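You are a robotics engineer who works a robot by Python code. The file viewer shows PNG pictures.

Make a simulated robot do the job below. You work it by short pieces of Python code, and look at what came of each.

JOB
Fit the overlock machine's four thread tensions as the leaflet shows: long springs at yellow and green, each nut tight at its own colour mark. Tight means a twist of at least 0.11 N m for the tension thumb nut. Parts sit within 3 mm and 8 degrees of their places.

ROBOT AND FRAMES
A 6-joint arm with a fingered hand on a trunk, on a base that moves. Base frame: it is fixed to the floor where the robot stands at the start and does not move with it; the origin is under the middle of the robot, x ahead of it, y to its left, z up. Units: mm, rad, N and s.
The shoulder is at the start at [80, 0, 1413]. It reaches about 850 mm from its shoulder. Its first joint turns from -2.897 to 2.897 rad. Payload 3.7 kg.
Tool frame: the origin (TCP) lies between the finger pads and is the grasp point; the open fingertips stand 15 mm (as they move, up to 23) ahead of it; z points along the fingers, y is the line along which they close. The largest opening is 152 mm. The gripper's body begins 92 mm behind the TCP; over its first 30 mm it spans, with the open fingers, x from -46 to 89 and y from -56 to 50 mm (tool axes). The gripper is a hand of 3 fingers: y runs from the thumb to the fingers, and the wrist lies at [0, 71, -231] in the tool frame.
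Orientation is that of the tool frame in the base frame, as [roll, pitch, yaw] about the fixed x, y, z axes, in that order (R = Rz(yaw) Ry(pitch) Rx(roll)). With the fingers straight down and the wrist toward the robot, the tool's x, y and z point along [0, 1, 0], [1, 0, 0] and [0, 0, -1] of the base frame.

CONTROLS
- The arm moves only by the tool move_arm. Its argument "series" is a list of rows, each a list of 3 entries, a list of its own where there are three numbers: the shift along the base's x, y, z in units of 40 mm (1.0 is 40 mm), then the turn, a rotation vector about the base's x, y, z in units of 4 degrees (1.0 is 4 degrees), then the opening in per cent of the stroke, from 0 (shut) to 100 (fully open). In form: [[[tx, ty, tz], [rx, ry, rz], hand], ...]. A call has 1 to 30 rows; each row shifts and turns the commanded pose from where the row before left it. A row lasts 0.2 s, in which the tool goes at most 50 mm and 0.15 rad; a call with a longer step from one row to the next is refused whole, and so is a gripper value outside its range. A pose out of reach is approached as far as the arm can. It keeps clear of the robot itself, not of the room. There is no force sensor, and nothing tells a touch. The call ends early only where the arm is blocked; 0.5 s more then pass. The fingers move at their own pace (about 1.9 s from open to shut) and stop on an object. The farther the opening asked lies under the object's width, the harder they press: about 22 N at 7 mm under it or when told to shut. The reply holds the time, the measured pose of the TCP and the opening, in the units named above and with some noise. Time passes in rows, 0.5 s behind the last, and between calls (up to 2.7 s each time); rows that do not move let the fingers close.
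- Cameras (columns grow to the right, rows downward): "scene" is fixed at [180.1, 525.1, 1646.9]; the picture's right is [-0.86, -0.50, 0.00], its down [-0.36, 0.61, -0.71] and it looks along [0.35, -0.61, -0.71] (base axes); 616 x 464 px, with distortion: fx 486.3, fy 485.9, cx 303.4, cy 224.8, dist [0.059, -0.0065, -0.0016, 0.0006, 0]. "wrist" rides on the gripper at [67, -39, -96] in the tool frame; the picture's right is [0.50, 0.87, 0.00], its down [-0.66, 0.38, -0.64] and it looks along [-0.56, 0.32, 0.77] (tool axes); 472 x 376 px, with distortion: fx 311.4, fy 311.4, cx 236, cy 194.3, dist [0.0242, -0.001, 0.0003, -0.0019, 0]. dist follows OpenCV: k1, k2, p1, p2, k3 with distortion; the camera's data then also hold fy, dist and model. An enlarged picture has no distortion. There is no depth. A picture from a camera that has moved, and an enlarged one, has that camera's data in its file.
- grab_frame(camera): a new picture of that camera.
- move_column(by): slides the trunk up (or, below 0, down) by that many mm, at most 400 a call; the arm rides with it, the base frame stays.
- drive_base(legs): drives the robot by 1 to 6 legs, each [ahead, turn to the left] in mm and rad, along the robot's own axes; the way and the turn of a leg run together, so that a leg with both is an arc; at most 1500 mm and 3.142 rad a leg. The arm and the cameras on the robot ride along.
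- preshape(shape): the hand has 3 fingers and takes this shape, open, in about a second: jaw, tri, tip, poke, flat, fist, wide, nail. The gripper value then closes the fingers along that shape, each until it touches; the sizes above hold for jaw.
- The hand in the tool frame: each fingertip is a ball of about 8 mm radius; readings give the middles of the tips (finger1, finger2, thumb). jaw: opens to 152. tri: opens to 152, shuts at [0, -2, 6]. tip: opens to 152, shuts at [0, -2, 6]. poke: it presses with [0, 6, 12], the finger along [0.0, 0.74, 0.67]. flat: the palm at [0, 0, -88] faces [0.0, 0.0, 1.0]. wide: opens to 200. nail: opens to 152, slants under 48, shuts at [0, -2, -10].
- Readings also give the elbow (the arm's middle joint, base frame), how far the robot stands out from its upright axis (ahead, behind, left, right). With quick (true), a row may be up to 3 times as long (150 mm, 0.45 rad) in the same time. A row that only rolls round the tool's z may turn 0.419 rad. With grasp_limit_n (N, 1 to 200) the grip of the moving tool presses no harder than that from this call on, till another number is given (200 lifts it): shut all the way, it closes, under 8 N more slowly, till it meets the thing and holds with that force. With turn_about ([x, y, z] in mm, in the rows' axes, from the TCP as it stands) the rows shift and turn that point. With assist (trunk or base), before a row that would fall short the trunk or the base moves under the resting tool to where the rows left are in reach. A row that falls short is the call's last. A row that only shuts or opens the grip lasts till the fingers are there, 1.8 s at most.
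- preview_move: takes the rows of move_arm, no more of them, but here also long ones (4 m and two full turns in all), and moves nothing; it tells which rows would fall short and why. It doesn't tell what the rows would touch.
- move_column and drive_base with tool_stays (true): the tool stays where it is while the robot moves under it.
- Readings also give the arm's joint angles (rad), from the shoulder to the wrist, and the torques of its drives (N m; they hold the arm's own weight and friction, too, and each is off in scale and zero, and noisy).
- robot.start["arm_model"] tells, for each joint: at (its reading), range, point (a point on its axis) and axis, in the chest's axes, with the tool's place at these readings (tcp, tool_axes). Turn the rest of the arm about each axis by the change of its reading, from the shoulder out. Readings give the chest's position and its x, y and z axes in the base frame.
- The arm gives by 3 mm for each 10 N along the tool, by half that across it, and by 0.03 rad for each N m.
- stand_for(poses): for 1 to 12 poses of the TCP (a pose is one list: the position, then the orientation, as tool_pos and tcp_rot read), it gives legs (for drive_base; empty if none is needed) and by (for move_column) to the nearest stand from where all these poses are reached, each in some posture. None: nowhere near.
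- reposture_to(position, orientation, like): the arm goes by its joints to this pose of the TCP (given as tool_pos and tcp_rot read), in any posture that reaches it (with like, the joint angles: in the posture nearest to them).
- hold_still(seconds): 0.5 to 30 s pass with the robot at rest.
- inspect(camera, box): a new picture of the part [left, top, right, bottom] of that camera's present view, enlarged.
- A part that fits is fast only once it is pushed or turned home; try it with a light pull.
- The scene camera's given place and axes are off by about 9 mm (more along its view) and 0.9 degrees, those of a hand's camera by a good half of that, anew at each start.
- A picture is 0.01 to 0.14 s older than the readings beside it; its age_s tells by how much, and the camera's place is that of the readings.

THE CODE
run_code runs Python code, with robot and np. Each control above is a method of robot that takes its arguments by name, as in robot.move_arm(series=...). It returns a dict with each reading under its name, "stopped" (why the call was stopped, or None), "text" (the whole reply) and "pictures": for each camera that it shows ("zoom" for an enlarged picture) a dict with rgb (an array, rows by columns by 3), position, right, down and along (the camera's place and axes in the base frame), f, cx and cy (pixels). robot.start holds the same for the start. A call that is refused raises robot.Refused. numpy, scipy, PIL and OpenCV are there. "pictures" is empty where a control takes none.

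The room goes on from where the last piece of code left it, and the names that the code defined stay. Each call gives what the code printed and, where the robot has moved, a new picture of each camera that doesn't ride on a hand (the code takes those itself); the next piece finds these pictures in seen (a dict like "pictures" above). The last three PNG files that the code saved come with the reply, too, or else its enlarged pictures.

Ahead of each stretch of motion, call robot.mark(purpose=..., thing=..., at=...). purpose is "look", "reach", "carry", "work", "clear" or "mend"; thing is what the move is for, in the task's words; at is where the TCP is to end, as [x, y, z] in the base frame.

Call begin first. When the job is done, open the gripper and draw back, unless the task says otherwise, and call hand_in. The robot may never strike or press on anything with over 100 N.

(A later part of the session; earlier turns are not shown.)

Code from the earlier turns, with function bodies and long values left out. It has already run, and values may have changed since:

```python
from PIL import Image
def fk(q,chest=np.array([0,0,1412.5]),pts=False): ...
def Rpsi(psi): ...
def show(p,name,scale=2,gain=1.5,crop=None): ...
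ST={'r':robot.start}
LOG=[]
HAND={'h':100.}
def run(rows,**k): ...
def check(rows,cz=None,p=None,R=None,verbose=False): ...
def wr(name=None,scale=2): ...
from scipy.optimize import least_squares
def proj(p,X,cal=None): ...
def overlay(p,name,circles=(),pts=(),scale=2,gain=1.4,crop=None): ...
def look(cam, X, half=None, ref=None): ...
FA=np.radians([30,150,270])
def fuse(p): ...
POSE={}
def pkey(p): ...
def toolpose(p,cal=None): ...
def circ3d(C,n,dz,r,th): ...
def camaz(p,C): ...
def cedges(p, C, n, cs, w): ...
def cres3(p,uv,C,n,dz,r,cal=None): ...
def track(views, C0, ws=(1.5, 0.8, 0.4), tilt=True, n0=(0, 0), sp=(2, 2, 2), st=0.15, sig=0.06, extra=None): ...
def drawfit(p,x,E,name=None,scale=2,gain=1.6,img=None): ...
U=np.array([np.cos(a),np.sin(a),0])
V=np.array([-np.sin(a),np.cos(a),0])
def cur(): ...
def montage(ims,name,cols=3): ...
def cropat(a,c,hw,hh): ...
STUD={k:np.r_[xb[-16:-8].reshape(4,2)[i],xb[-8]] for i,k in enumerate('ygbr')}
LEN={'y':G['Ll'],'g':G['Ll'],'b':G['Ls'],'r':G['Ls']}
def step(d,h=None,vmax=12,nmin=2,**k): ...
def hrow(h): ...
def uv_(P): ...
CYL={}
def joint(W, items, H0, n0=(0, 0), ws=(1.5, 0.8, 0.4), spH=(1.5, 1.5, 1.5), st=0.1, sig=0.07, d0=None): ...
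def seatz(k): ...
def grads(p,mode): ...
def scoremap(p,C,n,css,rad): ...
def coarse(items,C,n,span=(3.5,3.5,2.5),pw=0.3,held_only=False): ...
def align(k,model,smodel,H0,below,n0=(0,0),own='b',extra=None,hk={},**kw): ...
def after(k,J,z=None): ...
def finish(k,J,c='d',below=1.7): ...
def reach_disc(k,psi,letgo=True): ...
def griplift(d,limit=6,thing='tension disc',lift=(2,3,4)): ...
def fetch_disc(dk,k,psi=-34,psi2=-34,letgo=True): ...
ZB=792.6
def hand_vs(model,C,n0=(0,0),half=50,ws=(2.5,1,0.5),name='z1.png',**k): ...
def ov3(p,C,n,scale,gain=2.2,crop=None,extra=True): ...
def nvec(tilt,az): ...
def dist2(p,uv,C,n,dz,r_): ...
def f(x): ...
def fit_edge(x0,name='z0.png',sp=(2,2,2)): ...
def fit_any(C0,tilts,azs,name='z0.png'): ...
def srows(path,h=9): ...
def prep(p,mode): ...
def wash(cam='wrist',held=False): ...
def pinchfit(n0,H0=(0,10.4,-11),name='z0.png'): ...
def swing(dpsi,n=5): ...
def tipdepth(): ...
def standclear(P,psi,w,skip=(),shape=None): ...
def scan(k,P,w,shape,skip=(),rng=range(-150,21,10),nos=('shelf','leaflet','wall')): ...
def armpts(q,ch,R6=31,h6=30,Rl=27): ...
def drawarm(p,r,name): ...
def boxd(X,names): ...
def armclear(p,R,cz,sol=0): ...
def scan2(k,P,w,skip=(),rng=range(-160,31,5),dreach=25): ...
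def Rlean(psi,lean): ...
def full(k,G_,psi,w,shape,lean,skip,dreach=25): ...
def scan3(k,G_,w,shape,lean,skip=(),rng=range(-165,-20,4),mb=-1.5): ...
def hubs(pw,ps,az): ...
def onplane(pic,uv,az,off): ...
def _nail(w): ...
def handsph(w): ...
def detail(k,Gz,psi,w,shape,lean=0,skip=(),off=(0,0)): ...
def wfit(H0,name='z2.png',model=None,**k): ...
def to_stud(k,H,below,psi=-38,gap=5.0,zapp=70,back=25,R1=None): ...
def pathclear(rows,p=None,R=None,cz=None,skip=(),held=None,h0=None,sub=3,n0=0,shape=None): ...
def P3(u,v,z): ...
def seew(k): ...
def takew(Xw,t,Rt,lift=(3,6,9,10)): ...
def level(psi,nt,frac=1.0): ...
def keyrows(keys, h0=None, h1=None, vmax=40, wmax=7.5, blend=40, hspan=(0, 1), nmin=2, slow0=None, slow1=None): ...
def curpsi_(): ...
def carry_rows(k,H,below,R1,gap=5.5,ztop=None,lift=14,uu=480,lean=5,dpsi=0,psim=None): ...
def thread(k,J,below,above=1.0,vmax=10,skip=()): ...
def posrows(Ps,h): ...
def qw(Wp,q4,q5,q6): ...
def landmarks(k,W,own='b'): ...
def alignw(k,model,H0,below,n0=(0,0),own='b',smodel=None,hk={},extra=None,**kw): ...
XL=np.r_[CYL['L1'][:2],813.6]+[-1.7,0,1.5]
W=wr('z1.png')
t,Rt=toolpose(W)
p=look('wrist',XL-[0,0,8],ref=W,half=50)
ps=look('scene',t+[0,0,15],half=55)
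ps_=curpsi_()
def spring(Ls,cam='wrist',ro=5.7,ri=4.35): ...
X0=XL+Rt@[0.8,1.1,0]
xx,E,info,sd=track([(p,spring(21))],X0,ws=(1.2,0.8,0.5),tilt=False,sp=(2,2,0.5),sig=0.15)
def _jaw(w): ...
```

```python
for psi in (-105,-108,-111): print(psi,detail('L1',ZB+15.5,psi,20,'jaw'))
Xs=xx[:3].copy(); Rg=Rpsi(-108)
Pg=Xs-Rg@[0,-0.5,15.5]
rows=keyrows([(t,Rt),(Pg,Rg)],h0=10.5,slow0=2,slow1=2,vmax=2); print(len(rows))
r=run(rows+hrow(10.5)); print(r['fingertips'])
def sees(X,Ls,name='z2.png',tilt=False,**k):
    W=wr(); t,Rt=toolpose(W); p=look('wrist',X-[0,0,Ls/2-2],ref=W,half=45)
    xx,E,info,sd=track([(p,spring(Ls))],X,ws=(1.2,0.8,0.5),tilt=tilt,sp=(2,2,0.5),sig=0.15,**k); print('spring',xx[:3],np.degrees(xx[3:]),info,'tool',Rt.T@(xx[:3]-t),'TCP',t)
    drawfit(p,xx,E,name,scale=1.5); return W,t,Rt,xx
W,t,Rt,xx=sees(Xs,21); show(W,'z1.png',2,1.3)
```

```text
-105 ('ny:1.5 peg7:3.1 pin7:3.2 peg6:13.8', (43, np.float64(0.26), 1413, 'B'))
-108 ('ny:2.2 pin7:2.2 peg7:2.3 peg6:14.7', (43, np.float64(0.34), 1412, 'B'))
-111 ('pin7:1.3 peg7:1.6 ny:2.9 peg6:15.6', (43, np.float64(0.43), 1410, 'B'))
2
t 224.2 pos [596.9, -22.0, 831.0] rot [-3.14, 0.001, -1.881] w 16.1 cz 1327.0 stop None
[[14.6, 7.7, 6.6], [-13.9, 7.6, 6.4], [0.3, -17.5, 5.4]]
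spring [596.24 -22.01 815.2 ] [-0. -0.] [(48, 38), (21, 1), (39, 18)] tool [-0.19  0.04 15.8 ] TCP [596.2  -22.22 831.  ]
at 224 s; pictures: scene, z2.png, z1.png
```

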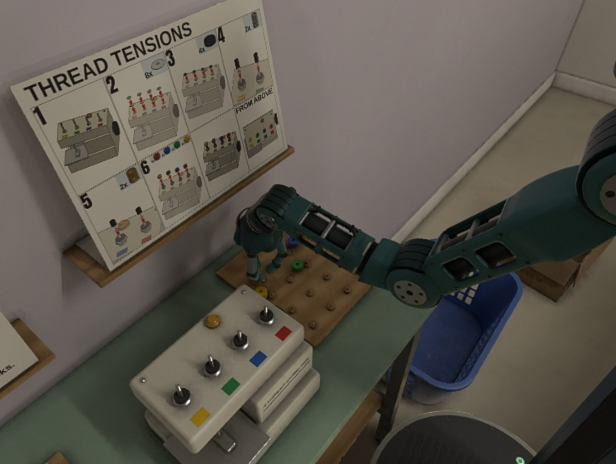

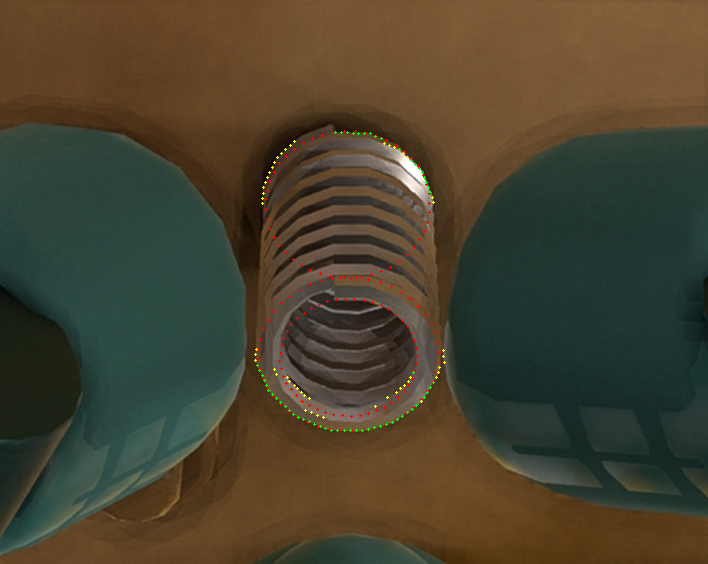

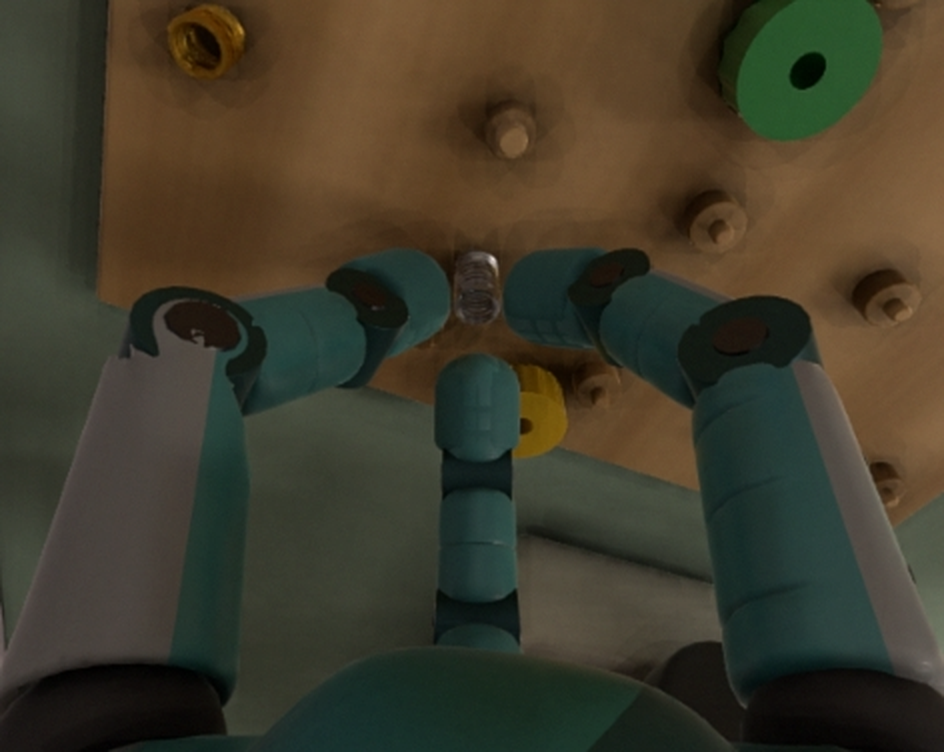

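```python
d=xx[:3]-(t+Rt@[0,-0.6,0.3])
rows=step(d,vmax=7,nmin=3)+hrow(HAND['h'])+hrow(0)*4
r=run(rows,grasp_limit_n=5); print(r['fingertips'])
W,t,Rt,x2=sees(xx[:3],21,tilt=True,st=0.08)
```

```text
t 226.6 pos [596.2, -20.9, 815.5] rot [-3.14, 0.003, -1.881] w 9.7 cz 1327.0 stop None
[[9.7, 5.9, 6.1], [-10.7, 5.8, 6.3], [-0.4, -12.3, 5.7]]
spring [596.14 -22.95 815.18] [-3.23 -4.98] [(39, 19), (31, 23), (20, 9)] tool [ 1.65 -0.23  0.1 ] TCP [596.42 -21.31 815.29]
at 227 s; pictures: scene, z2.png
```

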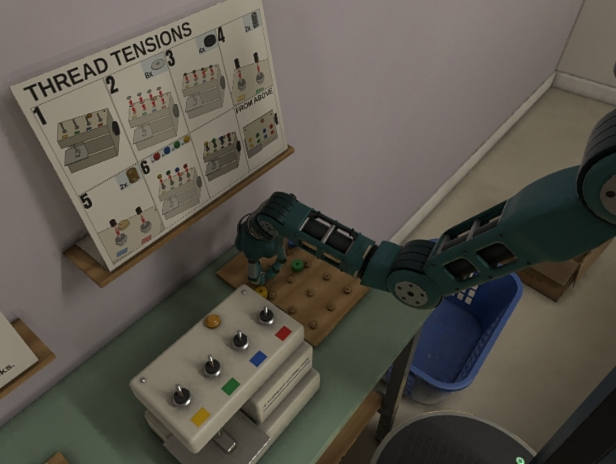

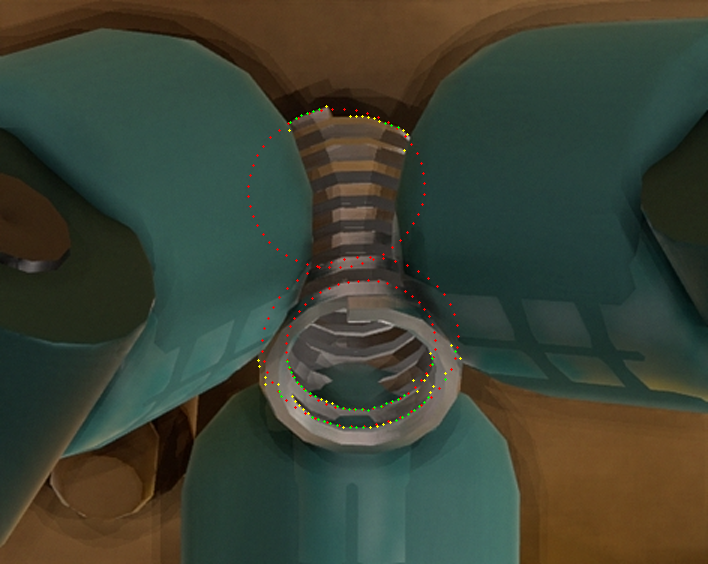

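```python
robot.mark(purpose='carry',thing='long spring',at=[float(v) for v in np.r_[STUD['y'][:2],992]])
r=run([[[0,0,z/40],[0,0,0],0] for z in (3,7,10,8)]); print(r['fingertips'])
def spring(Ls,cam='wrist',ro=5.72,ri=4.4):
    w=cam=='wrist'
    return [dict(id='h',dz=-0.9,r=ro,mode='rgb',arcs=[(70,291)],step=4 if w else 8,gmin=1.5,sig=0.15),
            dict(id='h',dz=-0.9,r=ri,mode='rgb',arcs=[(-80,81)],step=5 if w else 10,wmax=0.6,gmin=1.5,sig=0.25),
            dict(id='h',dz=-Ls+0.8,r=ro,mode='rgb',arcs=[(-88,89)],nf=True,step=4 if w else 8,gmin=1.5,sig=0.25)]
W=wr(); t,Rt=toolpose(W); p=look('wrist',t+Rt@[0,0,8],ref=W,half=45); ps=look('scene',t+Rt@[0,0,10])
show(p,'z1.png',2,1.5); show(ps,'z0.png',1.5,1.5)
```

```text
t 227.8 pos [596.4, -21.0, 843.7] rot [-3.138, 0.003, -1.881] w 9.7 cz 1327.0 stop None
[[9.7, 5.9, 6.1], [-10.7, 5.8, 6.3], [-0.4, -12.3, 5.7]]
at 228 s; pictures: scene, z1.png, z0.png
```

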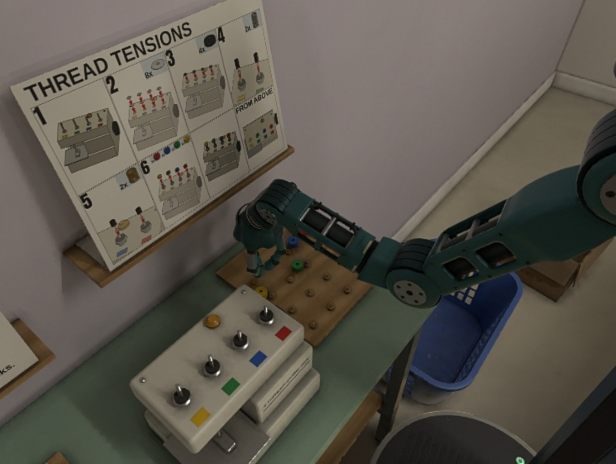

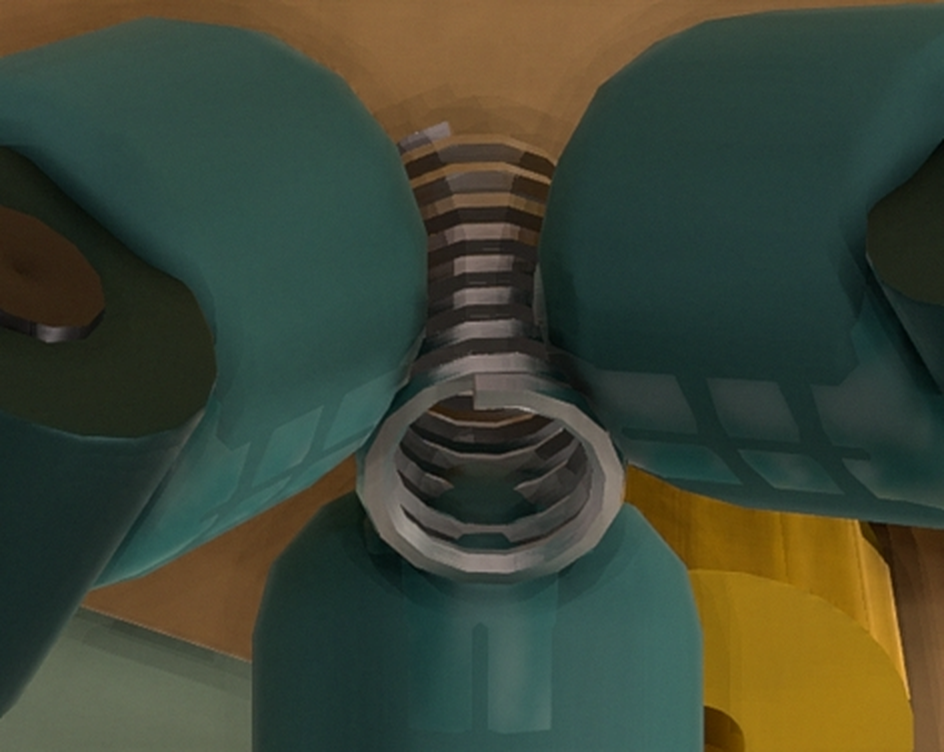

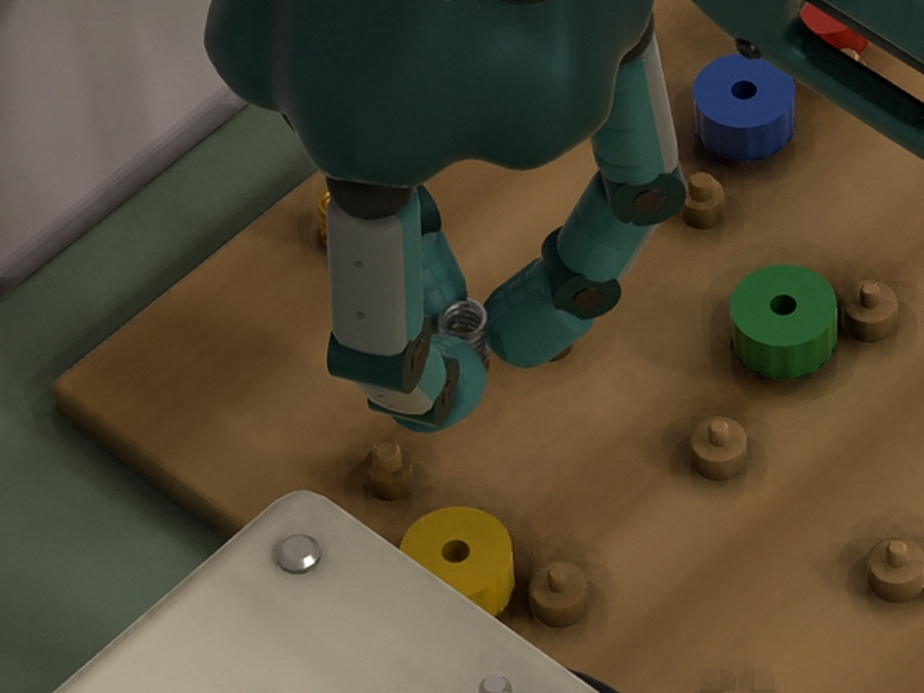

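```python
def springfit(p,Ls,top_px,bot_px,ctr_px,t,Rt,z0=0.5,sc=2,name='z2.png',Lsd=0.3):
    # pixels as read in a picture enlarged by sc; top/bot: outer corners of the wire ends
    f=lambda q:np.array(q)/sc-(0.5-0.5/sc)
    s=least_squares(lambda x:proj(p,t+Rt@np.r_[x,z0+0.9])[0]-f(ctr_px),[0,0]); C0=t+Rt@np.r_[s.x,z0]
    M=spring(Ls)[:1]; x=np.r_[C0,0,0,camaz(p,C0)]; x0=x.copy()
    for w in (0.7,0.45):
        uv=cedges(p,x[:3],[x[3],x[4],1],M[0],w)
        def res(x):
            n=[x[3],x[4],1]; e=cres3(p,uv,x[:3],n,M[0]['dz'],M[0]['r'])/0.15
            return np.r_[0.4*np.sign(e)*np.sqrt(np.log1p(e*e)),(proj(p,circ3d(x[:3],n,0,5.72,np.array([x[5]])))[0]-f(top_px))/1.5,(proj(p,circ3d(x[:3],n,-Ls,5.72,np.array([x[5]])))[0]-f(bot_px))/1.5,(x[2]-x0[2])/0.6]
        s=least_squares(res,x,x_scale=[1,1,1,.05,.05,.1]); x=s.x
    a=drawfit(p,x[:5],[(p,M[0],uv),(p,spring(Ls)[2],uv[:0])],name,scale=2)
    n=np.r_[x[3:5],1]; n/=np.linalg.norm(n)
    print('top in tool',Rt.T@(x[:3]-t),'bottom',Rt.T@(x[:3]-n*Ls-t),'tilt',np.degrees(x[3:5]),'res',s.fun[-5:],len(uv),(np.abs(s.fun[:-5])<0.4).sum())
    return Rt.T@(x[:3]-t),Rt.T@n,x
H,nt,x=springfit(p,21,(475,375),(449,122),(490,478),t,Rt)
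overlay(ps,'z0.png',[(x[:3],5.7),(x[:3]-Rt@nt*21,5.7)],scale=2.5,gain=1.6)
```

```text
top in tool [-0.24  0.58  0.32] bottom [-0.53 -0.57 21.28] tilt [-3.45  0.1 ] res [0.04 0.37 0.03 0.24 0.31] 54 40
at 228 s; pictures: z2.png, z0.png
```

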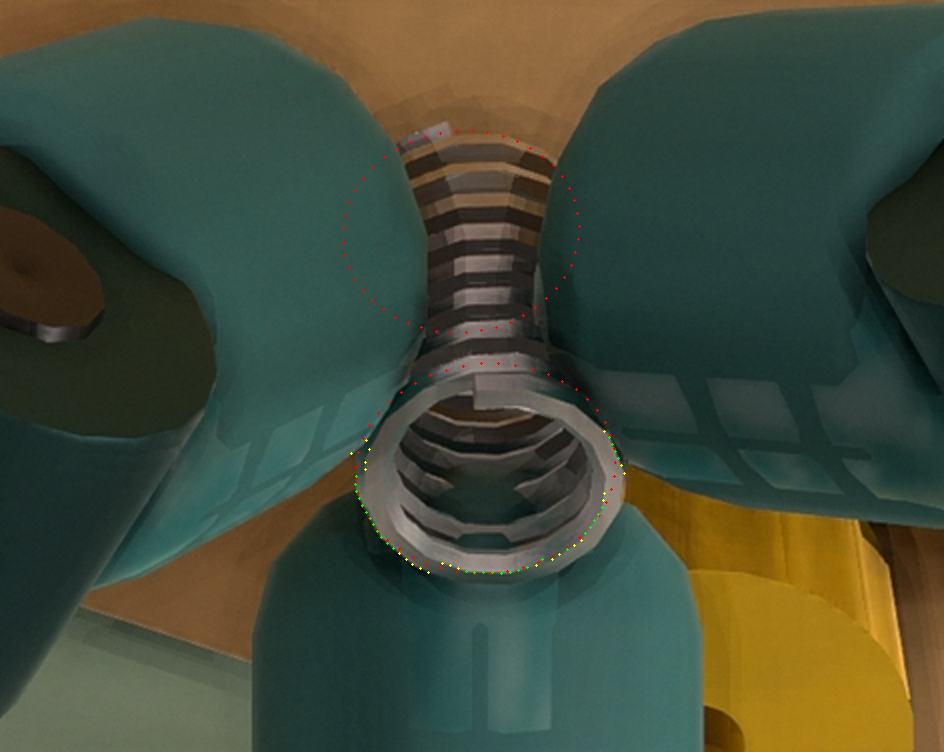

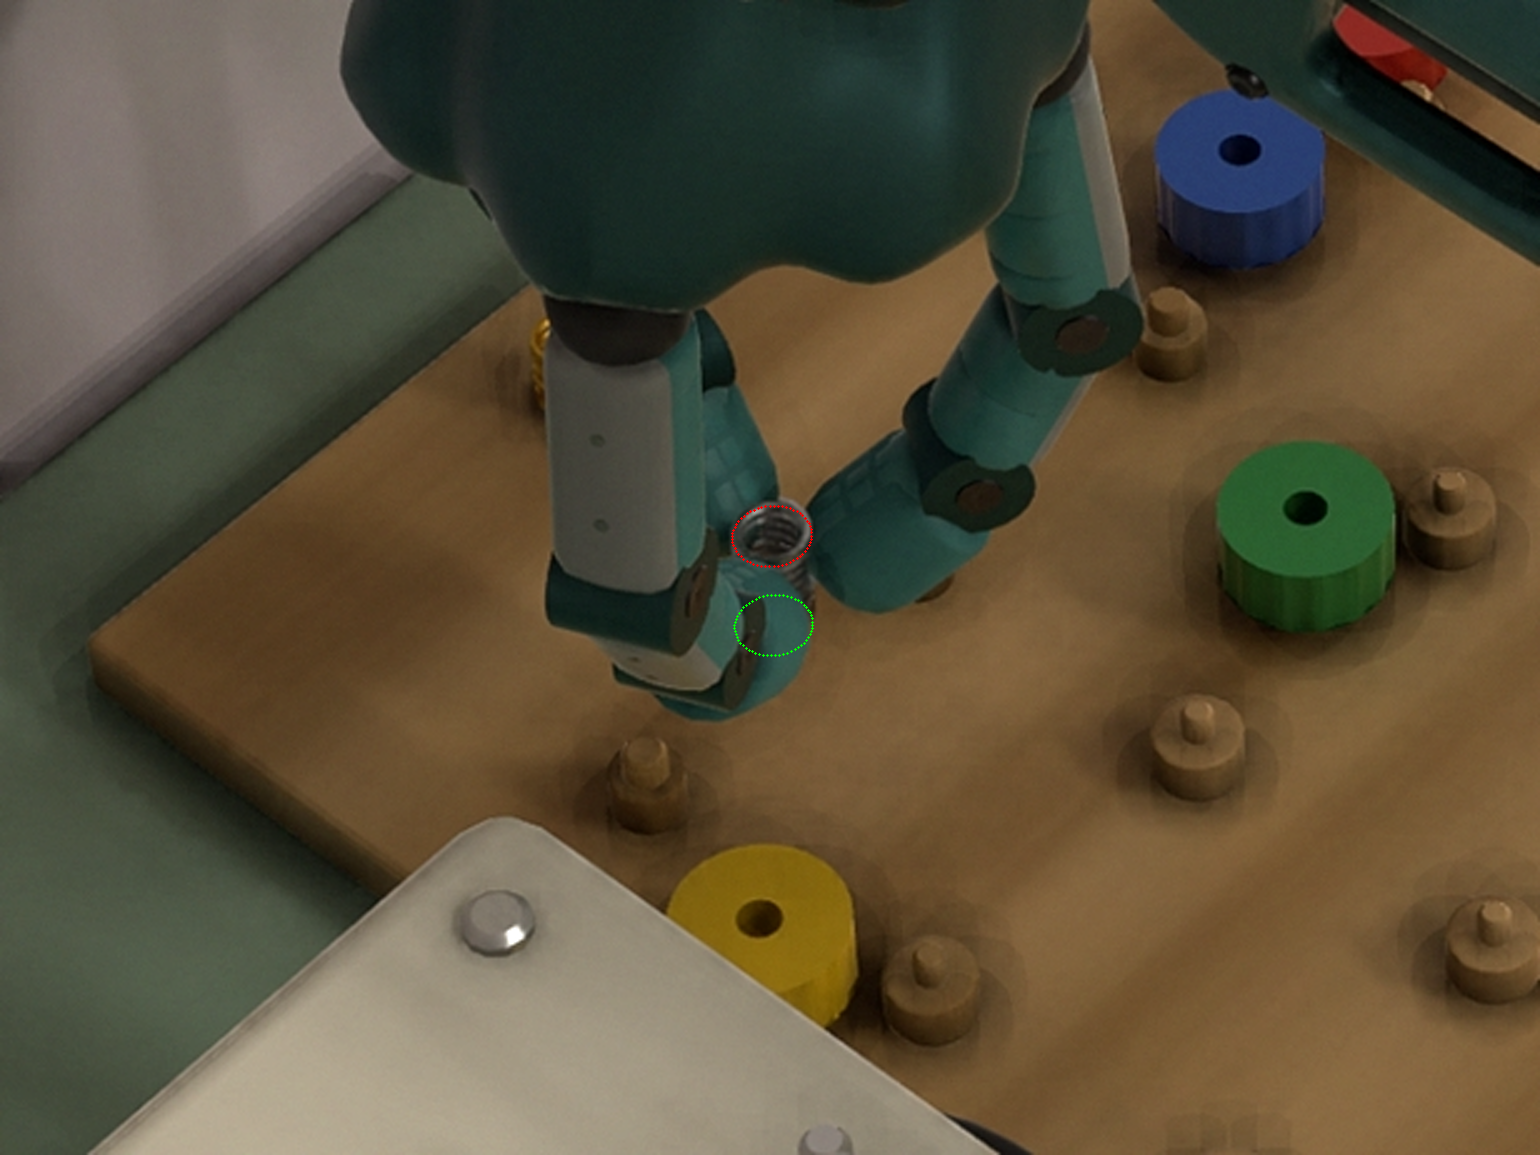

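```python
CYL.pop('L1')
def carry_rows2(k,Hb,R1,gap=5.0,lift=14,lean=5,psim=None,uu=485):
    # Hb: the part's lower end in the tool frame
    pa,Ra=cur(); T=STUD[k]+[0,0,LEN[k]+gap]-R1@Hb-BIASB; u0,v0,_=uv_(pa); ps=curpsi_(); ut,vt,zt=uv_(T)
    ks=[(pa,Ra)]; Rm=Rlean(psim if psim is not None else -105,lean)
    if u0>600: ks+=[(pa+[0,0,lift]-U*3,Rlean(ps,max(lean,leanof(Ra)+1))),(pa-U*45+[0,0,lift+18],Rlean(ps,max(lean,leanof(Ra)+1))),(P3(min(u0-70,508),min(v0,70),pa[2]+100),None)]
    else: ks+=[(pa+[0,0,20]-U*5,Ra),(P3(min(u0,510),min(v0,85),pa[2]+100),None)]
    zlow=964+12+Hb[2]
    ks+=[(P3(uu,135,max(zlow,1000)),Rm)]
    if vt>260: ks+=[(P3(uu,vt-55,zt+4),None)]
    ks+=[(T+[0,0,11],R1),(T,R1)]
    return keyrows(ks,blend=40,slow1=7),T
def leanof(R): return np.degrees(np.arcsin(R[:,2]@U))
BIASB=np.array([0.0,0.9,0.9])
Hb=H-nt*21; R1=level(-99,nt); print(Hb,leanof(R1))
rows,T=carry_rows2('y',Hb,R1); c=pathclear(rows,skip=('study',),held=(6,21.5)); print(check(rows).round(2)); assert c['m']>8 and c['lim']>0.03 and c['side']=={'B'}
r=run(rows); print(r['fingertips']); assert 8<r['gripper_width']<12
W=wr('z0.png'); t,Rt=toolpose(W); p=look('wrist',t+Rt@[0,0,12],ref=W,half=45); show(p,'z1.png',2,1.2)
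ps=look('scene',t+Rt@[0,0,20]); overlay(ps,'z2.png',[(t+Rt@H,5.7),(t+Rt@Hb,5.7),(STUD['y']+[0,0,LEN['y']],2)],scale=2,gain=1.4)
```

```text
[-0.53 -0.57 21.28] -3.113000268746106
  16 rows, joint margin 0.10, reach margin 95, side {'B'} {'shelf': 21.8, 'ny': 25.7, 'pin7': 26.7, 'studg': 27.7, 'peg7': 29.9, 'studr': 34.7}
[0.18 0.16 0.13 0.11 0.1  0.12 0.15 0.18 0.17 0.18 0.2  0.21 0.21 0.18 0.18 0.2 ]
t 231.5 pos [499.9, 325.7, 1026.1] rot [3.085, -0.019, -1.732] w 9.3 cz 1327.0 stop None
[[10.7, 6.2, 5.9], [-10.3, 6.7, 5.6], [-0.4, -12.3, 5.7]]
at 231 s; pictures: scene, z0.png, z1.png, z2.png
```

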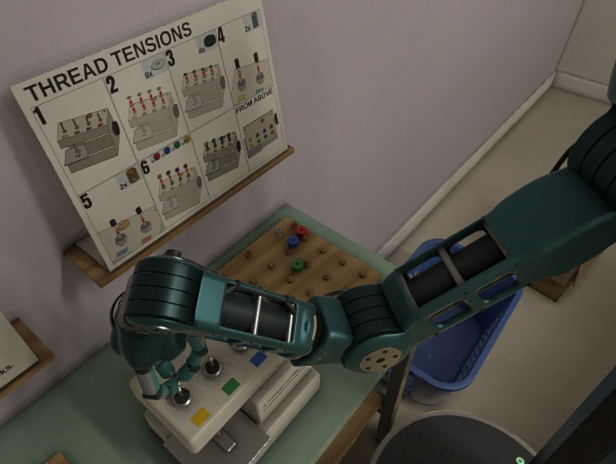

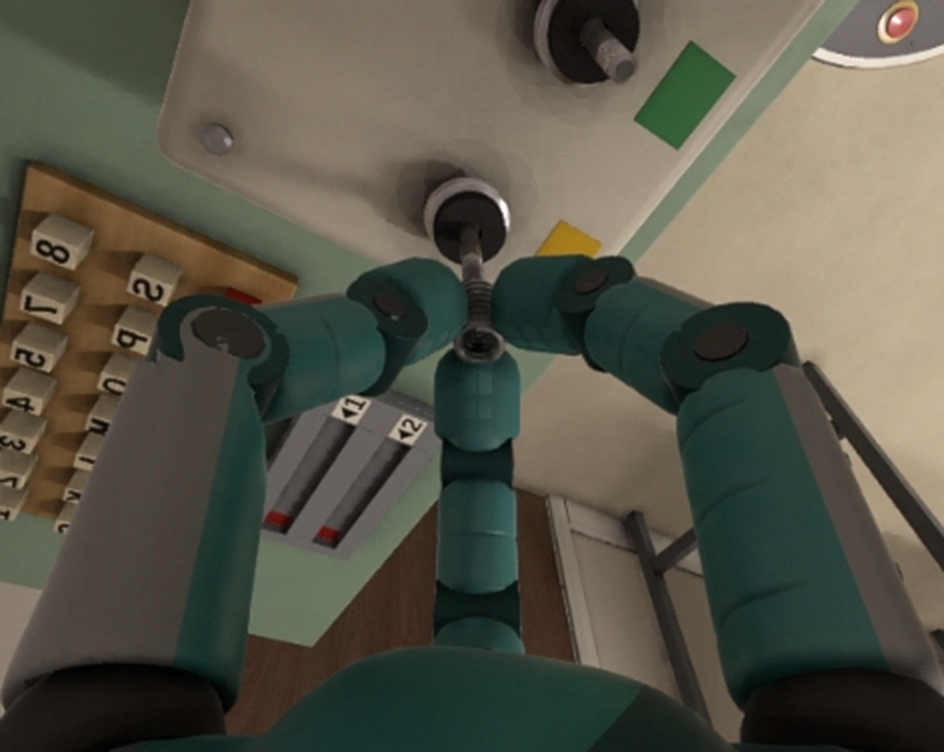

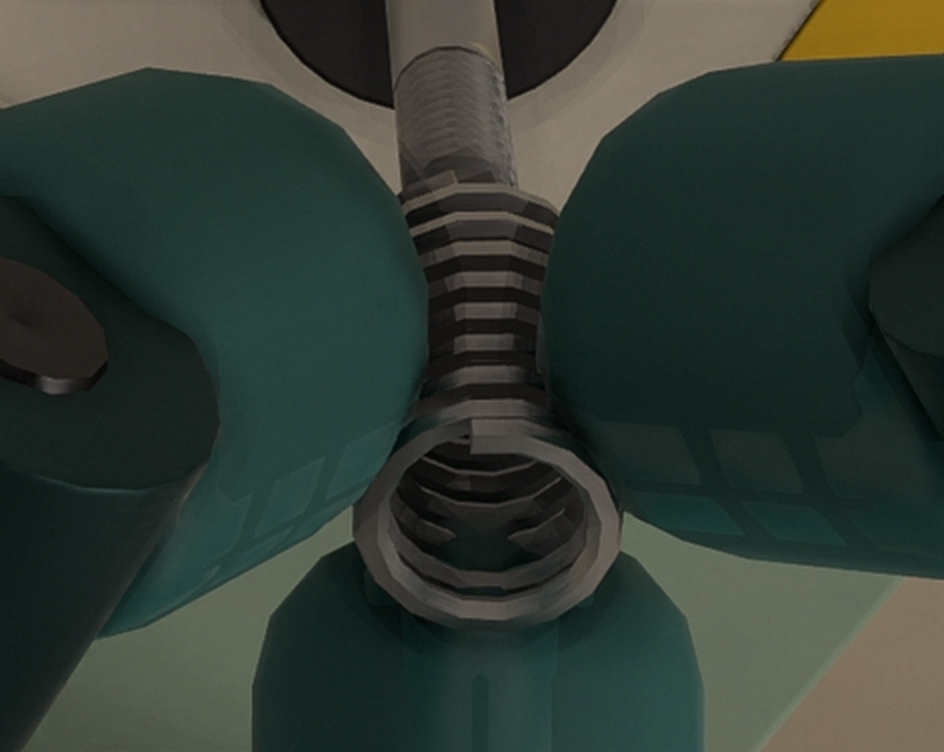

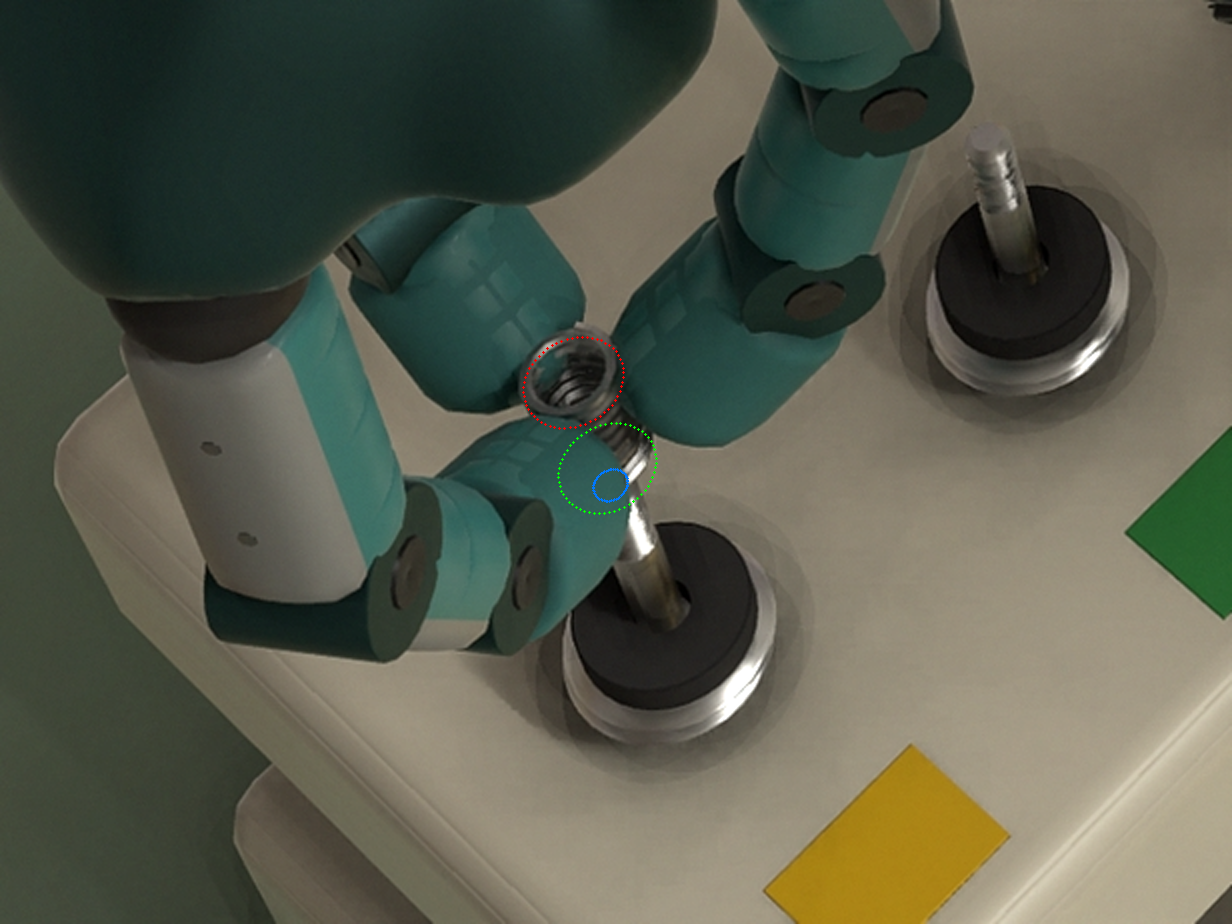

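```python
def posefix(k,W,own='b'):
    POSE[pkey(W)]=fuse(W); t,Rt=toolpose(W); items=landmarks(k,W,own)
    d0=coarse(items,t,[0,0,1.]); J=joint(W,items,np.zeros(3),d0=d0,ws=(0.8,0.5,0.35)); montage(J['ims'],'z0.png',2)
    print(' pose fix',J['d'],J['info']); return toolpose(W)
def springJ(k,t,Rt,H,nt,Ls):
    J=dict(C=t+Rt@H,n=Rt@nt,H=H,q=1); J['off']=STUD[k]+[0,0,LEN[k]]-(J['C']-J['n']*Ls); print(' to tip',J['off'],'tilt',np.degrees(J['n'][:2])); return J
t,Rt=posefix('y',W)
H,nt,x=springfit(p,21,(471,419),(455,171),(487,522),t,Rt,z0=0.3)
J=springJ('y',t,Rt,H,nt,21)
a=overlay(ps,None,[(J['C']-J['n']*0.6,5.7),(J['C']-J['n']*20.4,5.7),(STUD['y']+[0,0,LEN['y']],2)],scale=4,gain=1.4); Image.fromarray(cropat(a,proj(ps,J['C']-[0,0,10])[0]*4,300,300)).save('z1.png')
```

```text
pose fix [0.54 0.29 1.33 0.89 0.55 0.59] [('wb', 17, 15), ('wt', 22, 22), ('wb', 21, 21)]
top in tool [0.07 0.16 0.16] bottom [-0.22 -0.47 21.15] tilt [ 1.55 -0.12] res [0.05 0.36 0.   0.22 0.2 ] 53 42
 to tip [-0.5   0.49 -4.8 ] tilt [ 1.55 -0.12]
at 231 s; pictures: z0.png, z2.png, z1.png
```

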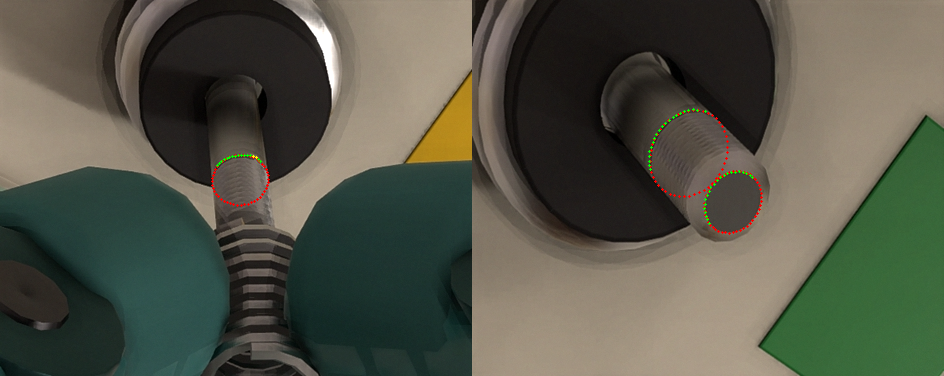

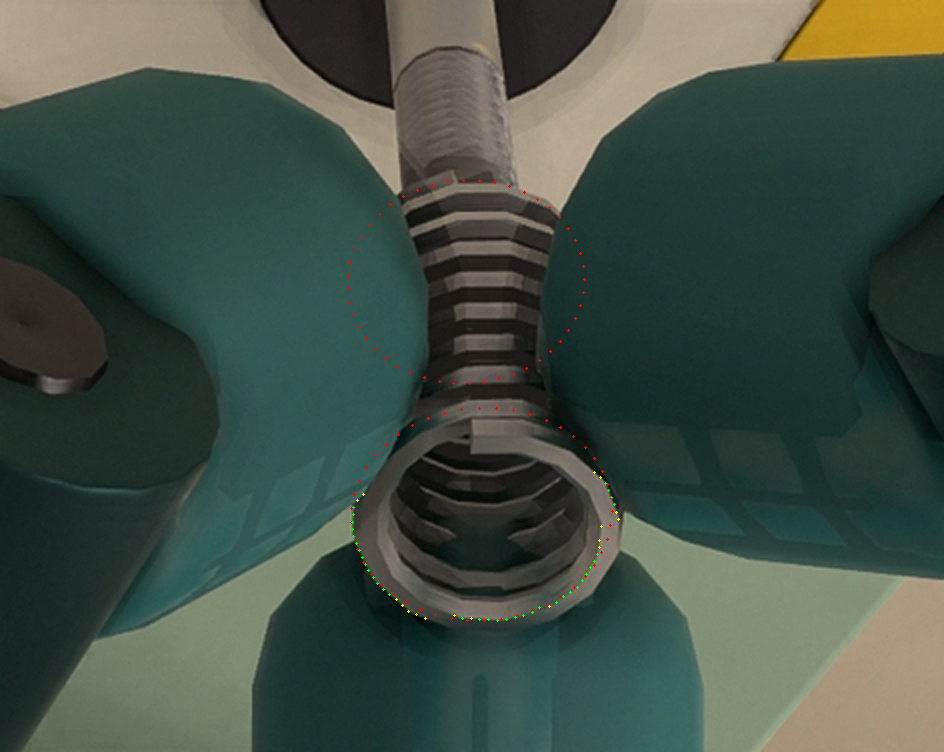

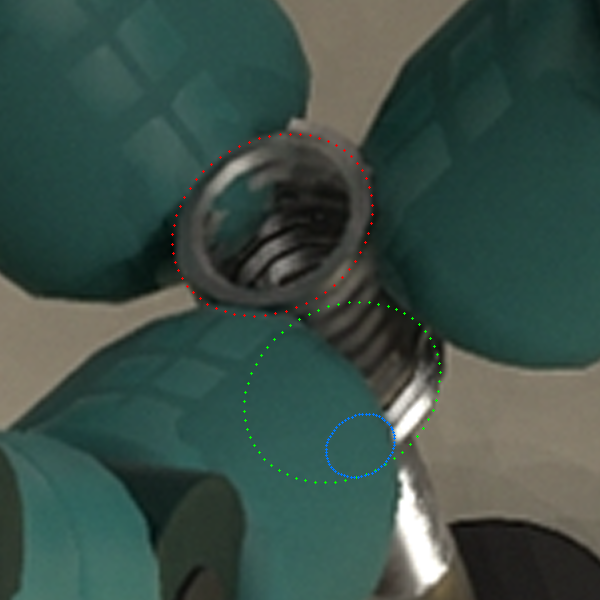

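```python
J['off'][:2]-=J['n'][:2]*21*0.4
finish('y',J,'L',21.0); print(ST['r']['fingertips'])
```

```text
lower by -35.3 ends 1.0 over the seat
  9 rows, joint margin 0.20, reach margin 100, side {'B'} {'studg': 20.8, 'head': 24.2, 'stackg': 26.6, 'body': 63.7, 'studb': 76.0, 'stackb': 76.0}
t 233.8 pos [498.5, 326.6, 990.7] rot [3.084, -0.019, -1.732] w 9.0 cz 1327.0 stop None
 TCP [498.34 326.63 990.62] w 9.0
[[10.7, 6.2, 5.9], [-10.3, 6.7, 5.6], [-0.4, -12.3, 5.7]]
at 234 s; pictures: scene, z1.png
```

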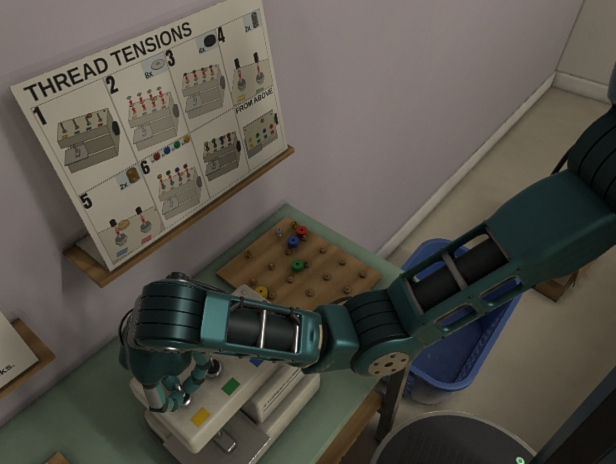

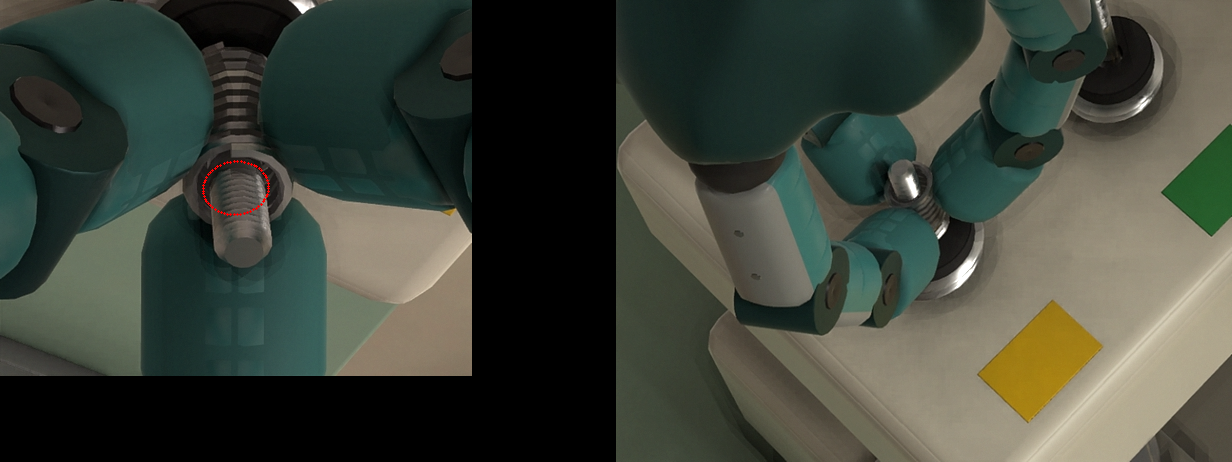

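```python
robot.mark(purpose='clear',thing='long spring',at=[float(v) for v in cur()[0]])
r=run(hrow(12)); print(r['fingertips'])
W=wr(); p=look('wrist',STUD['y']+[0,0,24],ref=W,half=55); show(p,'z0.png',1.3,1.5)
CYL['springy']=(STUD['y'][0],STUD['y'][1],6,990.6)
def leave_keys(zup,Rm):
    pa,Ra=cur(); u0,v0,_=uv_(pa); ks=[(pa,Ra),(np.r_[pa[:2],zup],Ra)]
    if v0>260: ks+=[(P3(487,v0-60,zup-8),None)]
    return ks+[(P3(487,130,1003),Rm)]
XS=np.r_[CYL['L2'][:2],813.6]+[-2,0,1.6]
for psi,ln in ((-121,5),(-117,6),(-117,7),(-125,7)):
    Rr=Rlean(psi,ln); print(psi,ln); pathclear(hrow(12),XS-Rr@[0,0,0.3],Rr,skip=('L2',)); pathclear(hrow(12),XS-Rr@[0,0,0.3]+[0,0,17],Rr,skip=('L2',))
```

```text
t 234.8 pos [498.6, 326.6, 991.0] rot [3.085, -0.019, -1.732] w 17.5 cz 1327.0 stop None
[[14.1, 7.8, 6.1], [-14.4, 8.5, 5.9], [0.0, -16.1, 6.1]]
-121 5
  1 rows, joint margin 0.27, reach margin 39, side {'B'} {'arm-shelf': 3.3, 'nr': 3.7, 'nb': 10.0, 'S2': 18.0, 'arm-leaflet': 20.3, 'pin4': 21.3}
  1 rows, joint margin 0.24, reach margin 47, side {'B'} {'arm-shelf': 2.6, 'arm-leaflet': 11.6, 'nr': 15.7, 'nb': 17.3, 'wall': 21.9, 'S2': 25.7}
-117 6
  1 rows, joint margin 0.16, reach margin 42, side {'B'} {'nr': 3.4, 'arm-shelf': 7.8, 'nb': 11.5, 'S2': 16.5, 'wall': 21.7, 'pin4': 21.9}
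  1 rows, joint margin 0.15, reach margin 51, side {'B'} {'arm-shelf': 5.2, 'nr': 15.5, 'arm-leaflet': 16.6, 'nb': 18.3, 'wall': 21.7, 'S2': 24.7}
-117 7
  1 rows, joint margin 0.16, reach margin 45, side {'B'} {'nr': 3.2, 'nb': 11.5, 'arm-shelf': 11.5, 'S2': 16.4, 'pin4': 21.5, 'wall': 22.5}
  1 rows, joint margin 0.15, reach margin 53, side {'B'} {'arm-shelf': 5.5, 'nr': 15.3, 'nb': 18.3, 'arm-leaflet': 20.3, 'wall': 22.5, 'S2': 24.6}
-125 7
  1 rows, joint margin 0.38, reach margin 42, side {'B'} {'nr': 3.3, 'nb': 8.0, 'arm-shelf': 9.3, 'S2': 19.2, 'pin4': 19.6, 'peg4': 21.5}
  1 rows, joint margin 0.35, reach margin 51, side {'B'} {'arm-shelf': 5.6, 'nr': 15.2, 'nb': 16.3, 'arm-leaflet': 17.4, 'wall': 25.0, 'S2': 26.3}
at 235 s; pictures: scene, z0.png
```

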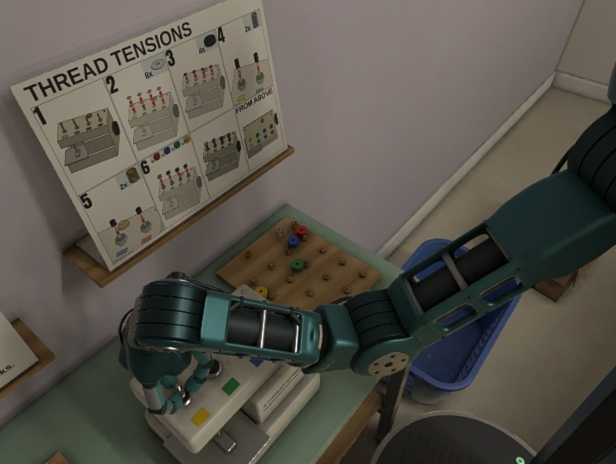

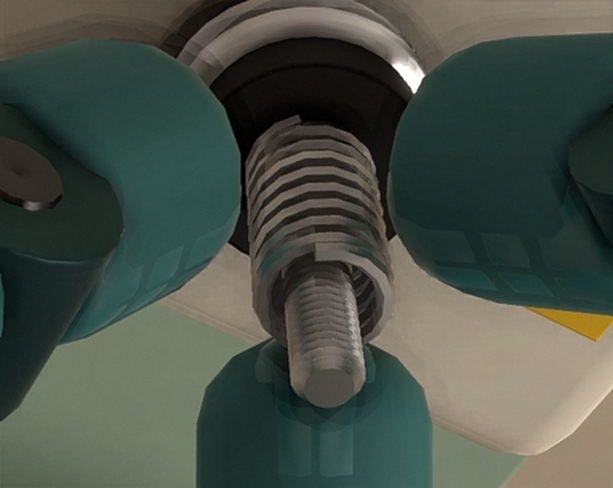

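```python
_armpts0=armpts
def armpts(q,ch,R6=31,h6=30,Rl=27):
    p,R,P,A=fk(np.array(q),np.array(ch),True); w=P[4]; a6=A[4]; a7=A[5]; a5=A[3]
    th=np.arange(36)*np.pi/18; out=[]; e2=np.cross(a6,a7)
    for s in (-h6,0,h6): out.append(w+a6*s+R6*(np.outer(np.cos(th),a7)+np.outer(np.sin(th),e2)))
    cs,sn=np.cos(th),np.sin(th); k=(np.abs(cs)**4+np.abs(sn)**4)**-0.25
    for d in range(10,100,5): out.append(w+a7*d+(29*(np.outer(cs*k,a6)+np.outer(sn*k,e2)) if d<62 else 29*(np.outer(cs,a6)+np.outer(sn,e2))))
    e3=np.cross(a6,a5)
    for d in (40,100,170): out.append(w-a5*d+36*(np.outer(cs,a6)+np.outer(sn,e3)))
    return np.concatenate(out)
print('proven at the washers:')
for r_ in LOG[-40:]:
    if r_['tool_pos'][0]>620:
        print(r_['time_s'],{k:round(v,1) for k,v in boxd(armpts(r_['joint angles'],r_['chest position'],34,31,30),('shelf','leaflet')).items()})
for psi,ln in ((-117,7),(-117,9),(-117,11)):
    Rr=Rlean(psi,ln); print(psi,ln); pathclear(hrow(12),XS-Rr@[0,0,0.3],Rr,skip=('L2',)); pathclear(hrow(12),XS-Rr@[0,0,0.3]+[0,0,17],Rr,skip=('L2',))
```

```text
proven at the washers:
173.9 {'shelf': np.float64(10.4), 'leaflet': np.float64(26.8)}
175.0 {'shelf': np.float64(11.4), 'leaflet': np.float64(27.9)}
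177.2 {'shelf': np.float64(18.4), 'leaflet': np.float64(32.4)}
178.4 {'shelf': np.float64(8.1), 'leaflet': np.float64(24.6)}
208.0 {'shelf': np.float64(8.9), 'leaflet': np.float64(24.2)}
210.2 {'shelf': np.float64(10.3), 'leaflet': np.float64(21.4)}
211.2 {'shelf': np.float64(3.6), 'leaflet': np.float64(19.6)}
-117 7
  1 rows, joint margin 0.16, reach margin 45, side {'B'} {'nr': 3.2, 'nb': 11.5, 'arm-shelf': 15.0, 'S2': 16.4, 'pin4': 21.5, 'wall': 22.5}
  1 rows, joint margin 0.15, reach margin 53, side {'B'} {'arm-shelf': 3.6, 'nr': 15.3, 'nb': 18.3, 'arm-leaflet': 20.5, 'wall': 22.5, 'S2': 24.6}
-117 9
  1 rows, joint margin 0.17, reach margin 49, side {'B'} {'nr': 2.6, 'nb': 11.3, 'S2': 16.3, 'pin4': 20.7, 'arm-shelf': 20.9, 'peg4': 22.4}
  1 rows, joint margin 0.15, reach margin 58, side {'B'} {'arm-shelf': 8.9, 'nr': 14.9, 'nb': 18.3, 'wall': 24.3, 'S2': 24.4, 'arm-leaflet': 25.9}
-117 11
  1 rows, joint margin 0.18, reach margin 54, side {'B'} {'nr': 1.9, 'nb': 10.9, 'S2': 16.1, 'pin4': 20.0, 'peg4': 21.5, 'wall': 26.1}
  1 rows, joint margin 0.16, reach margin 63, side {'B'} {'arm-shelf': 14.0, 'nr': 14.5, 'nb': 18.2, 'S2': 24.1, 'wall': 26.1, 'arm-leaflet': 31.2}
at 235 s; pictures: none, as the robot has not moved
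```

```python
RH=Rlean(-118,10); RG=Rlean(-118,7)
EH=XS-RH@[0,-0.3,0.3]+[0,0,18]
ks=leave_keys(1032,Rlean(-106,5))+[(P3(515,30,925),None),(EH-U*50+[0,0,26],RH),(EH,RH)]
rows=keyrows(ks,blend=35,slow1=7); c=pathclear(rows,skip=('stacky','springy')); print(check(rows).round(2)); assert c['m']>4 and c['lim']>0.04 and c['side']=={'B'}
robot.mark(purpose='reach',thing='long spring',at=[float(v) for v in EH-[0,0,18]])
r=run(rows); print(r['fingertips'])
W,t,Rt,xx=sees(XS,21); show(W,'z1.png',2,1.3)
```

```text
19 rows, joint margin 0.10, reach margin 61, side {'B'} {'study': 2.8, 'L2': 8.2, 'arm-shelf': 10.8, 'nb': 15.0, 'nr': 15.2, 'studg': 20.0}
[0.24 0.2  0.21 0.23 0.21 0.19 0.18 0.18 0.15 0.12 0.12 0.11 0.1  0.1  0.11 0.14 0.15 0.17 0.18]
Traceback (most recent call last):
  File "code159", line 4, in <module>
    rows=keyrows(ks,blend=35,slow1=7); c=pathclear(rows,skip=('stacky','springy')); print(check(rows).round(2)); assert c['m']>4 and c['lim']>0.04 and c['side']=={'B'}
                                                                                                                        ^^^^^^^^^^^^^^^^^^^^^^^^^^^^^^^^^^^^^^^^^^^^^^^
AssertionError
at 235 s; pictures: none, as the robot has not moved
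```

```python
def leave_keys(zup,Rm):
    pa,Ra=cur(); u0,v0,_=uv_(pa); ks=[(pa,Ra),(np.r_[pa[:2],zup-16],Ra),(np.r_[pa[:2],zup]+U*4-V*4,Ra)]
    if v0>260: ks+=[(P3(487,v0-60,zup-10),None)]
    return ks+[(P3(487,130,1003),Rm)]
ks=leave_keys(1034,Rlean(-106,5))+[(P3(515,30,925),None),(EH-U*50+[0,0,26],RH),(EH,RH)]
rows=keyrows(ks,blend=35,slow1=7); c=pathclear(rows,skip=('stacky','springy')); assert c['m']>4 and c['lim']>0.04 and c['side']=={'B'}
robot.mark(purpose='reach',thing='long spring',at=[float(v) for v in EH-[0,0,18]])
r=run(rows); print(r['fingertips'])
W,t,Rt,xx=sees(XS,21); show(W,'z1.png',2,1.3)
```

```text
19 rows, joint margin 0.10, reach margin 61, side {'B'} {'study': 4.7, 'L2': 8.2, 'arm-shelf': 10.8, 'nb': 15.0, 'nr': 15.2, 'studg': 21.8}
t 239.1 pos [635.9, -158.0, 834.5] rot [-2.976, 0.051, -2.051] w 17.8 cz 1327.0 stop None
[[14.4, 7.8, 6.3], [-14.8, 7.8, 5.6], [0.0, -16.1, 6.1]]
spring [ 637.16 -157.55  815.57] [0. 0.] [(41, 19), (32, 11), (34, 20)] tool [-0.62  2.49 18.31] TCP [ 635.94 -158.66  833.98]
at 239 s; pictures: scene, z2.png, z1.png
```

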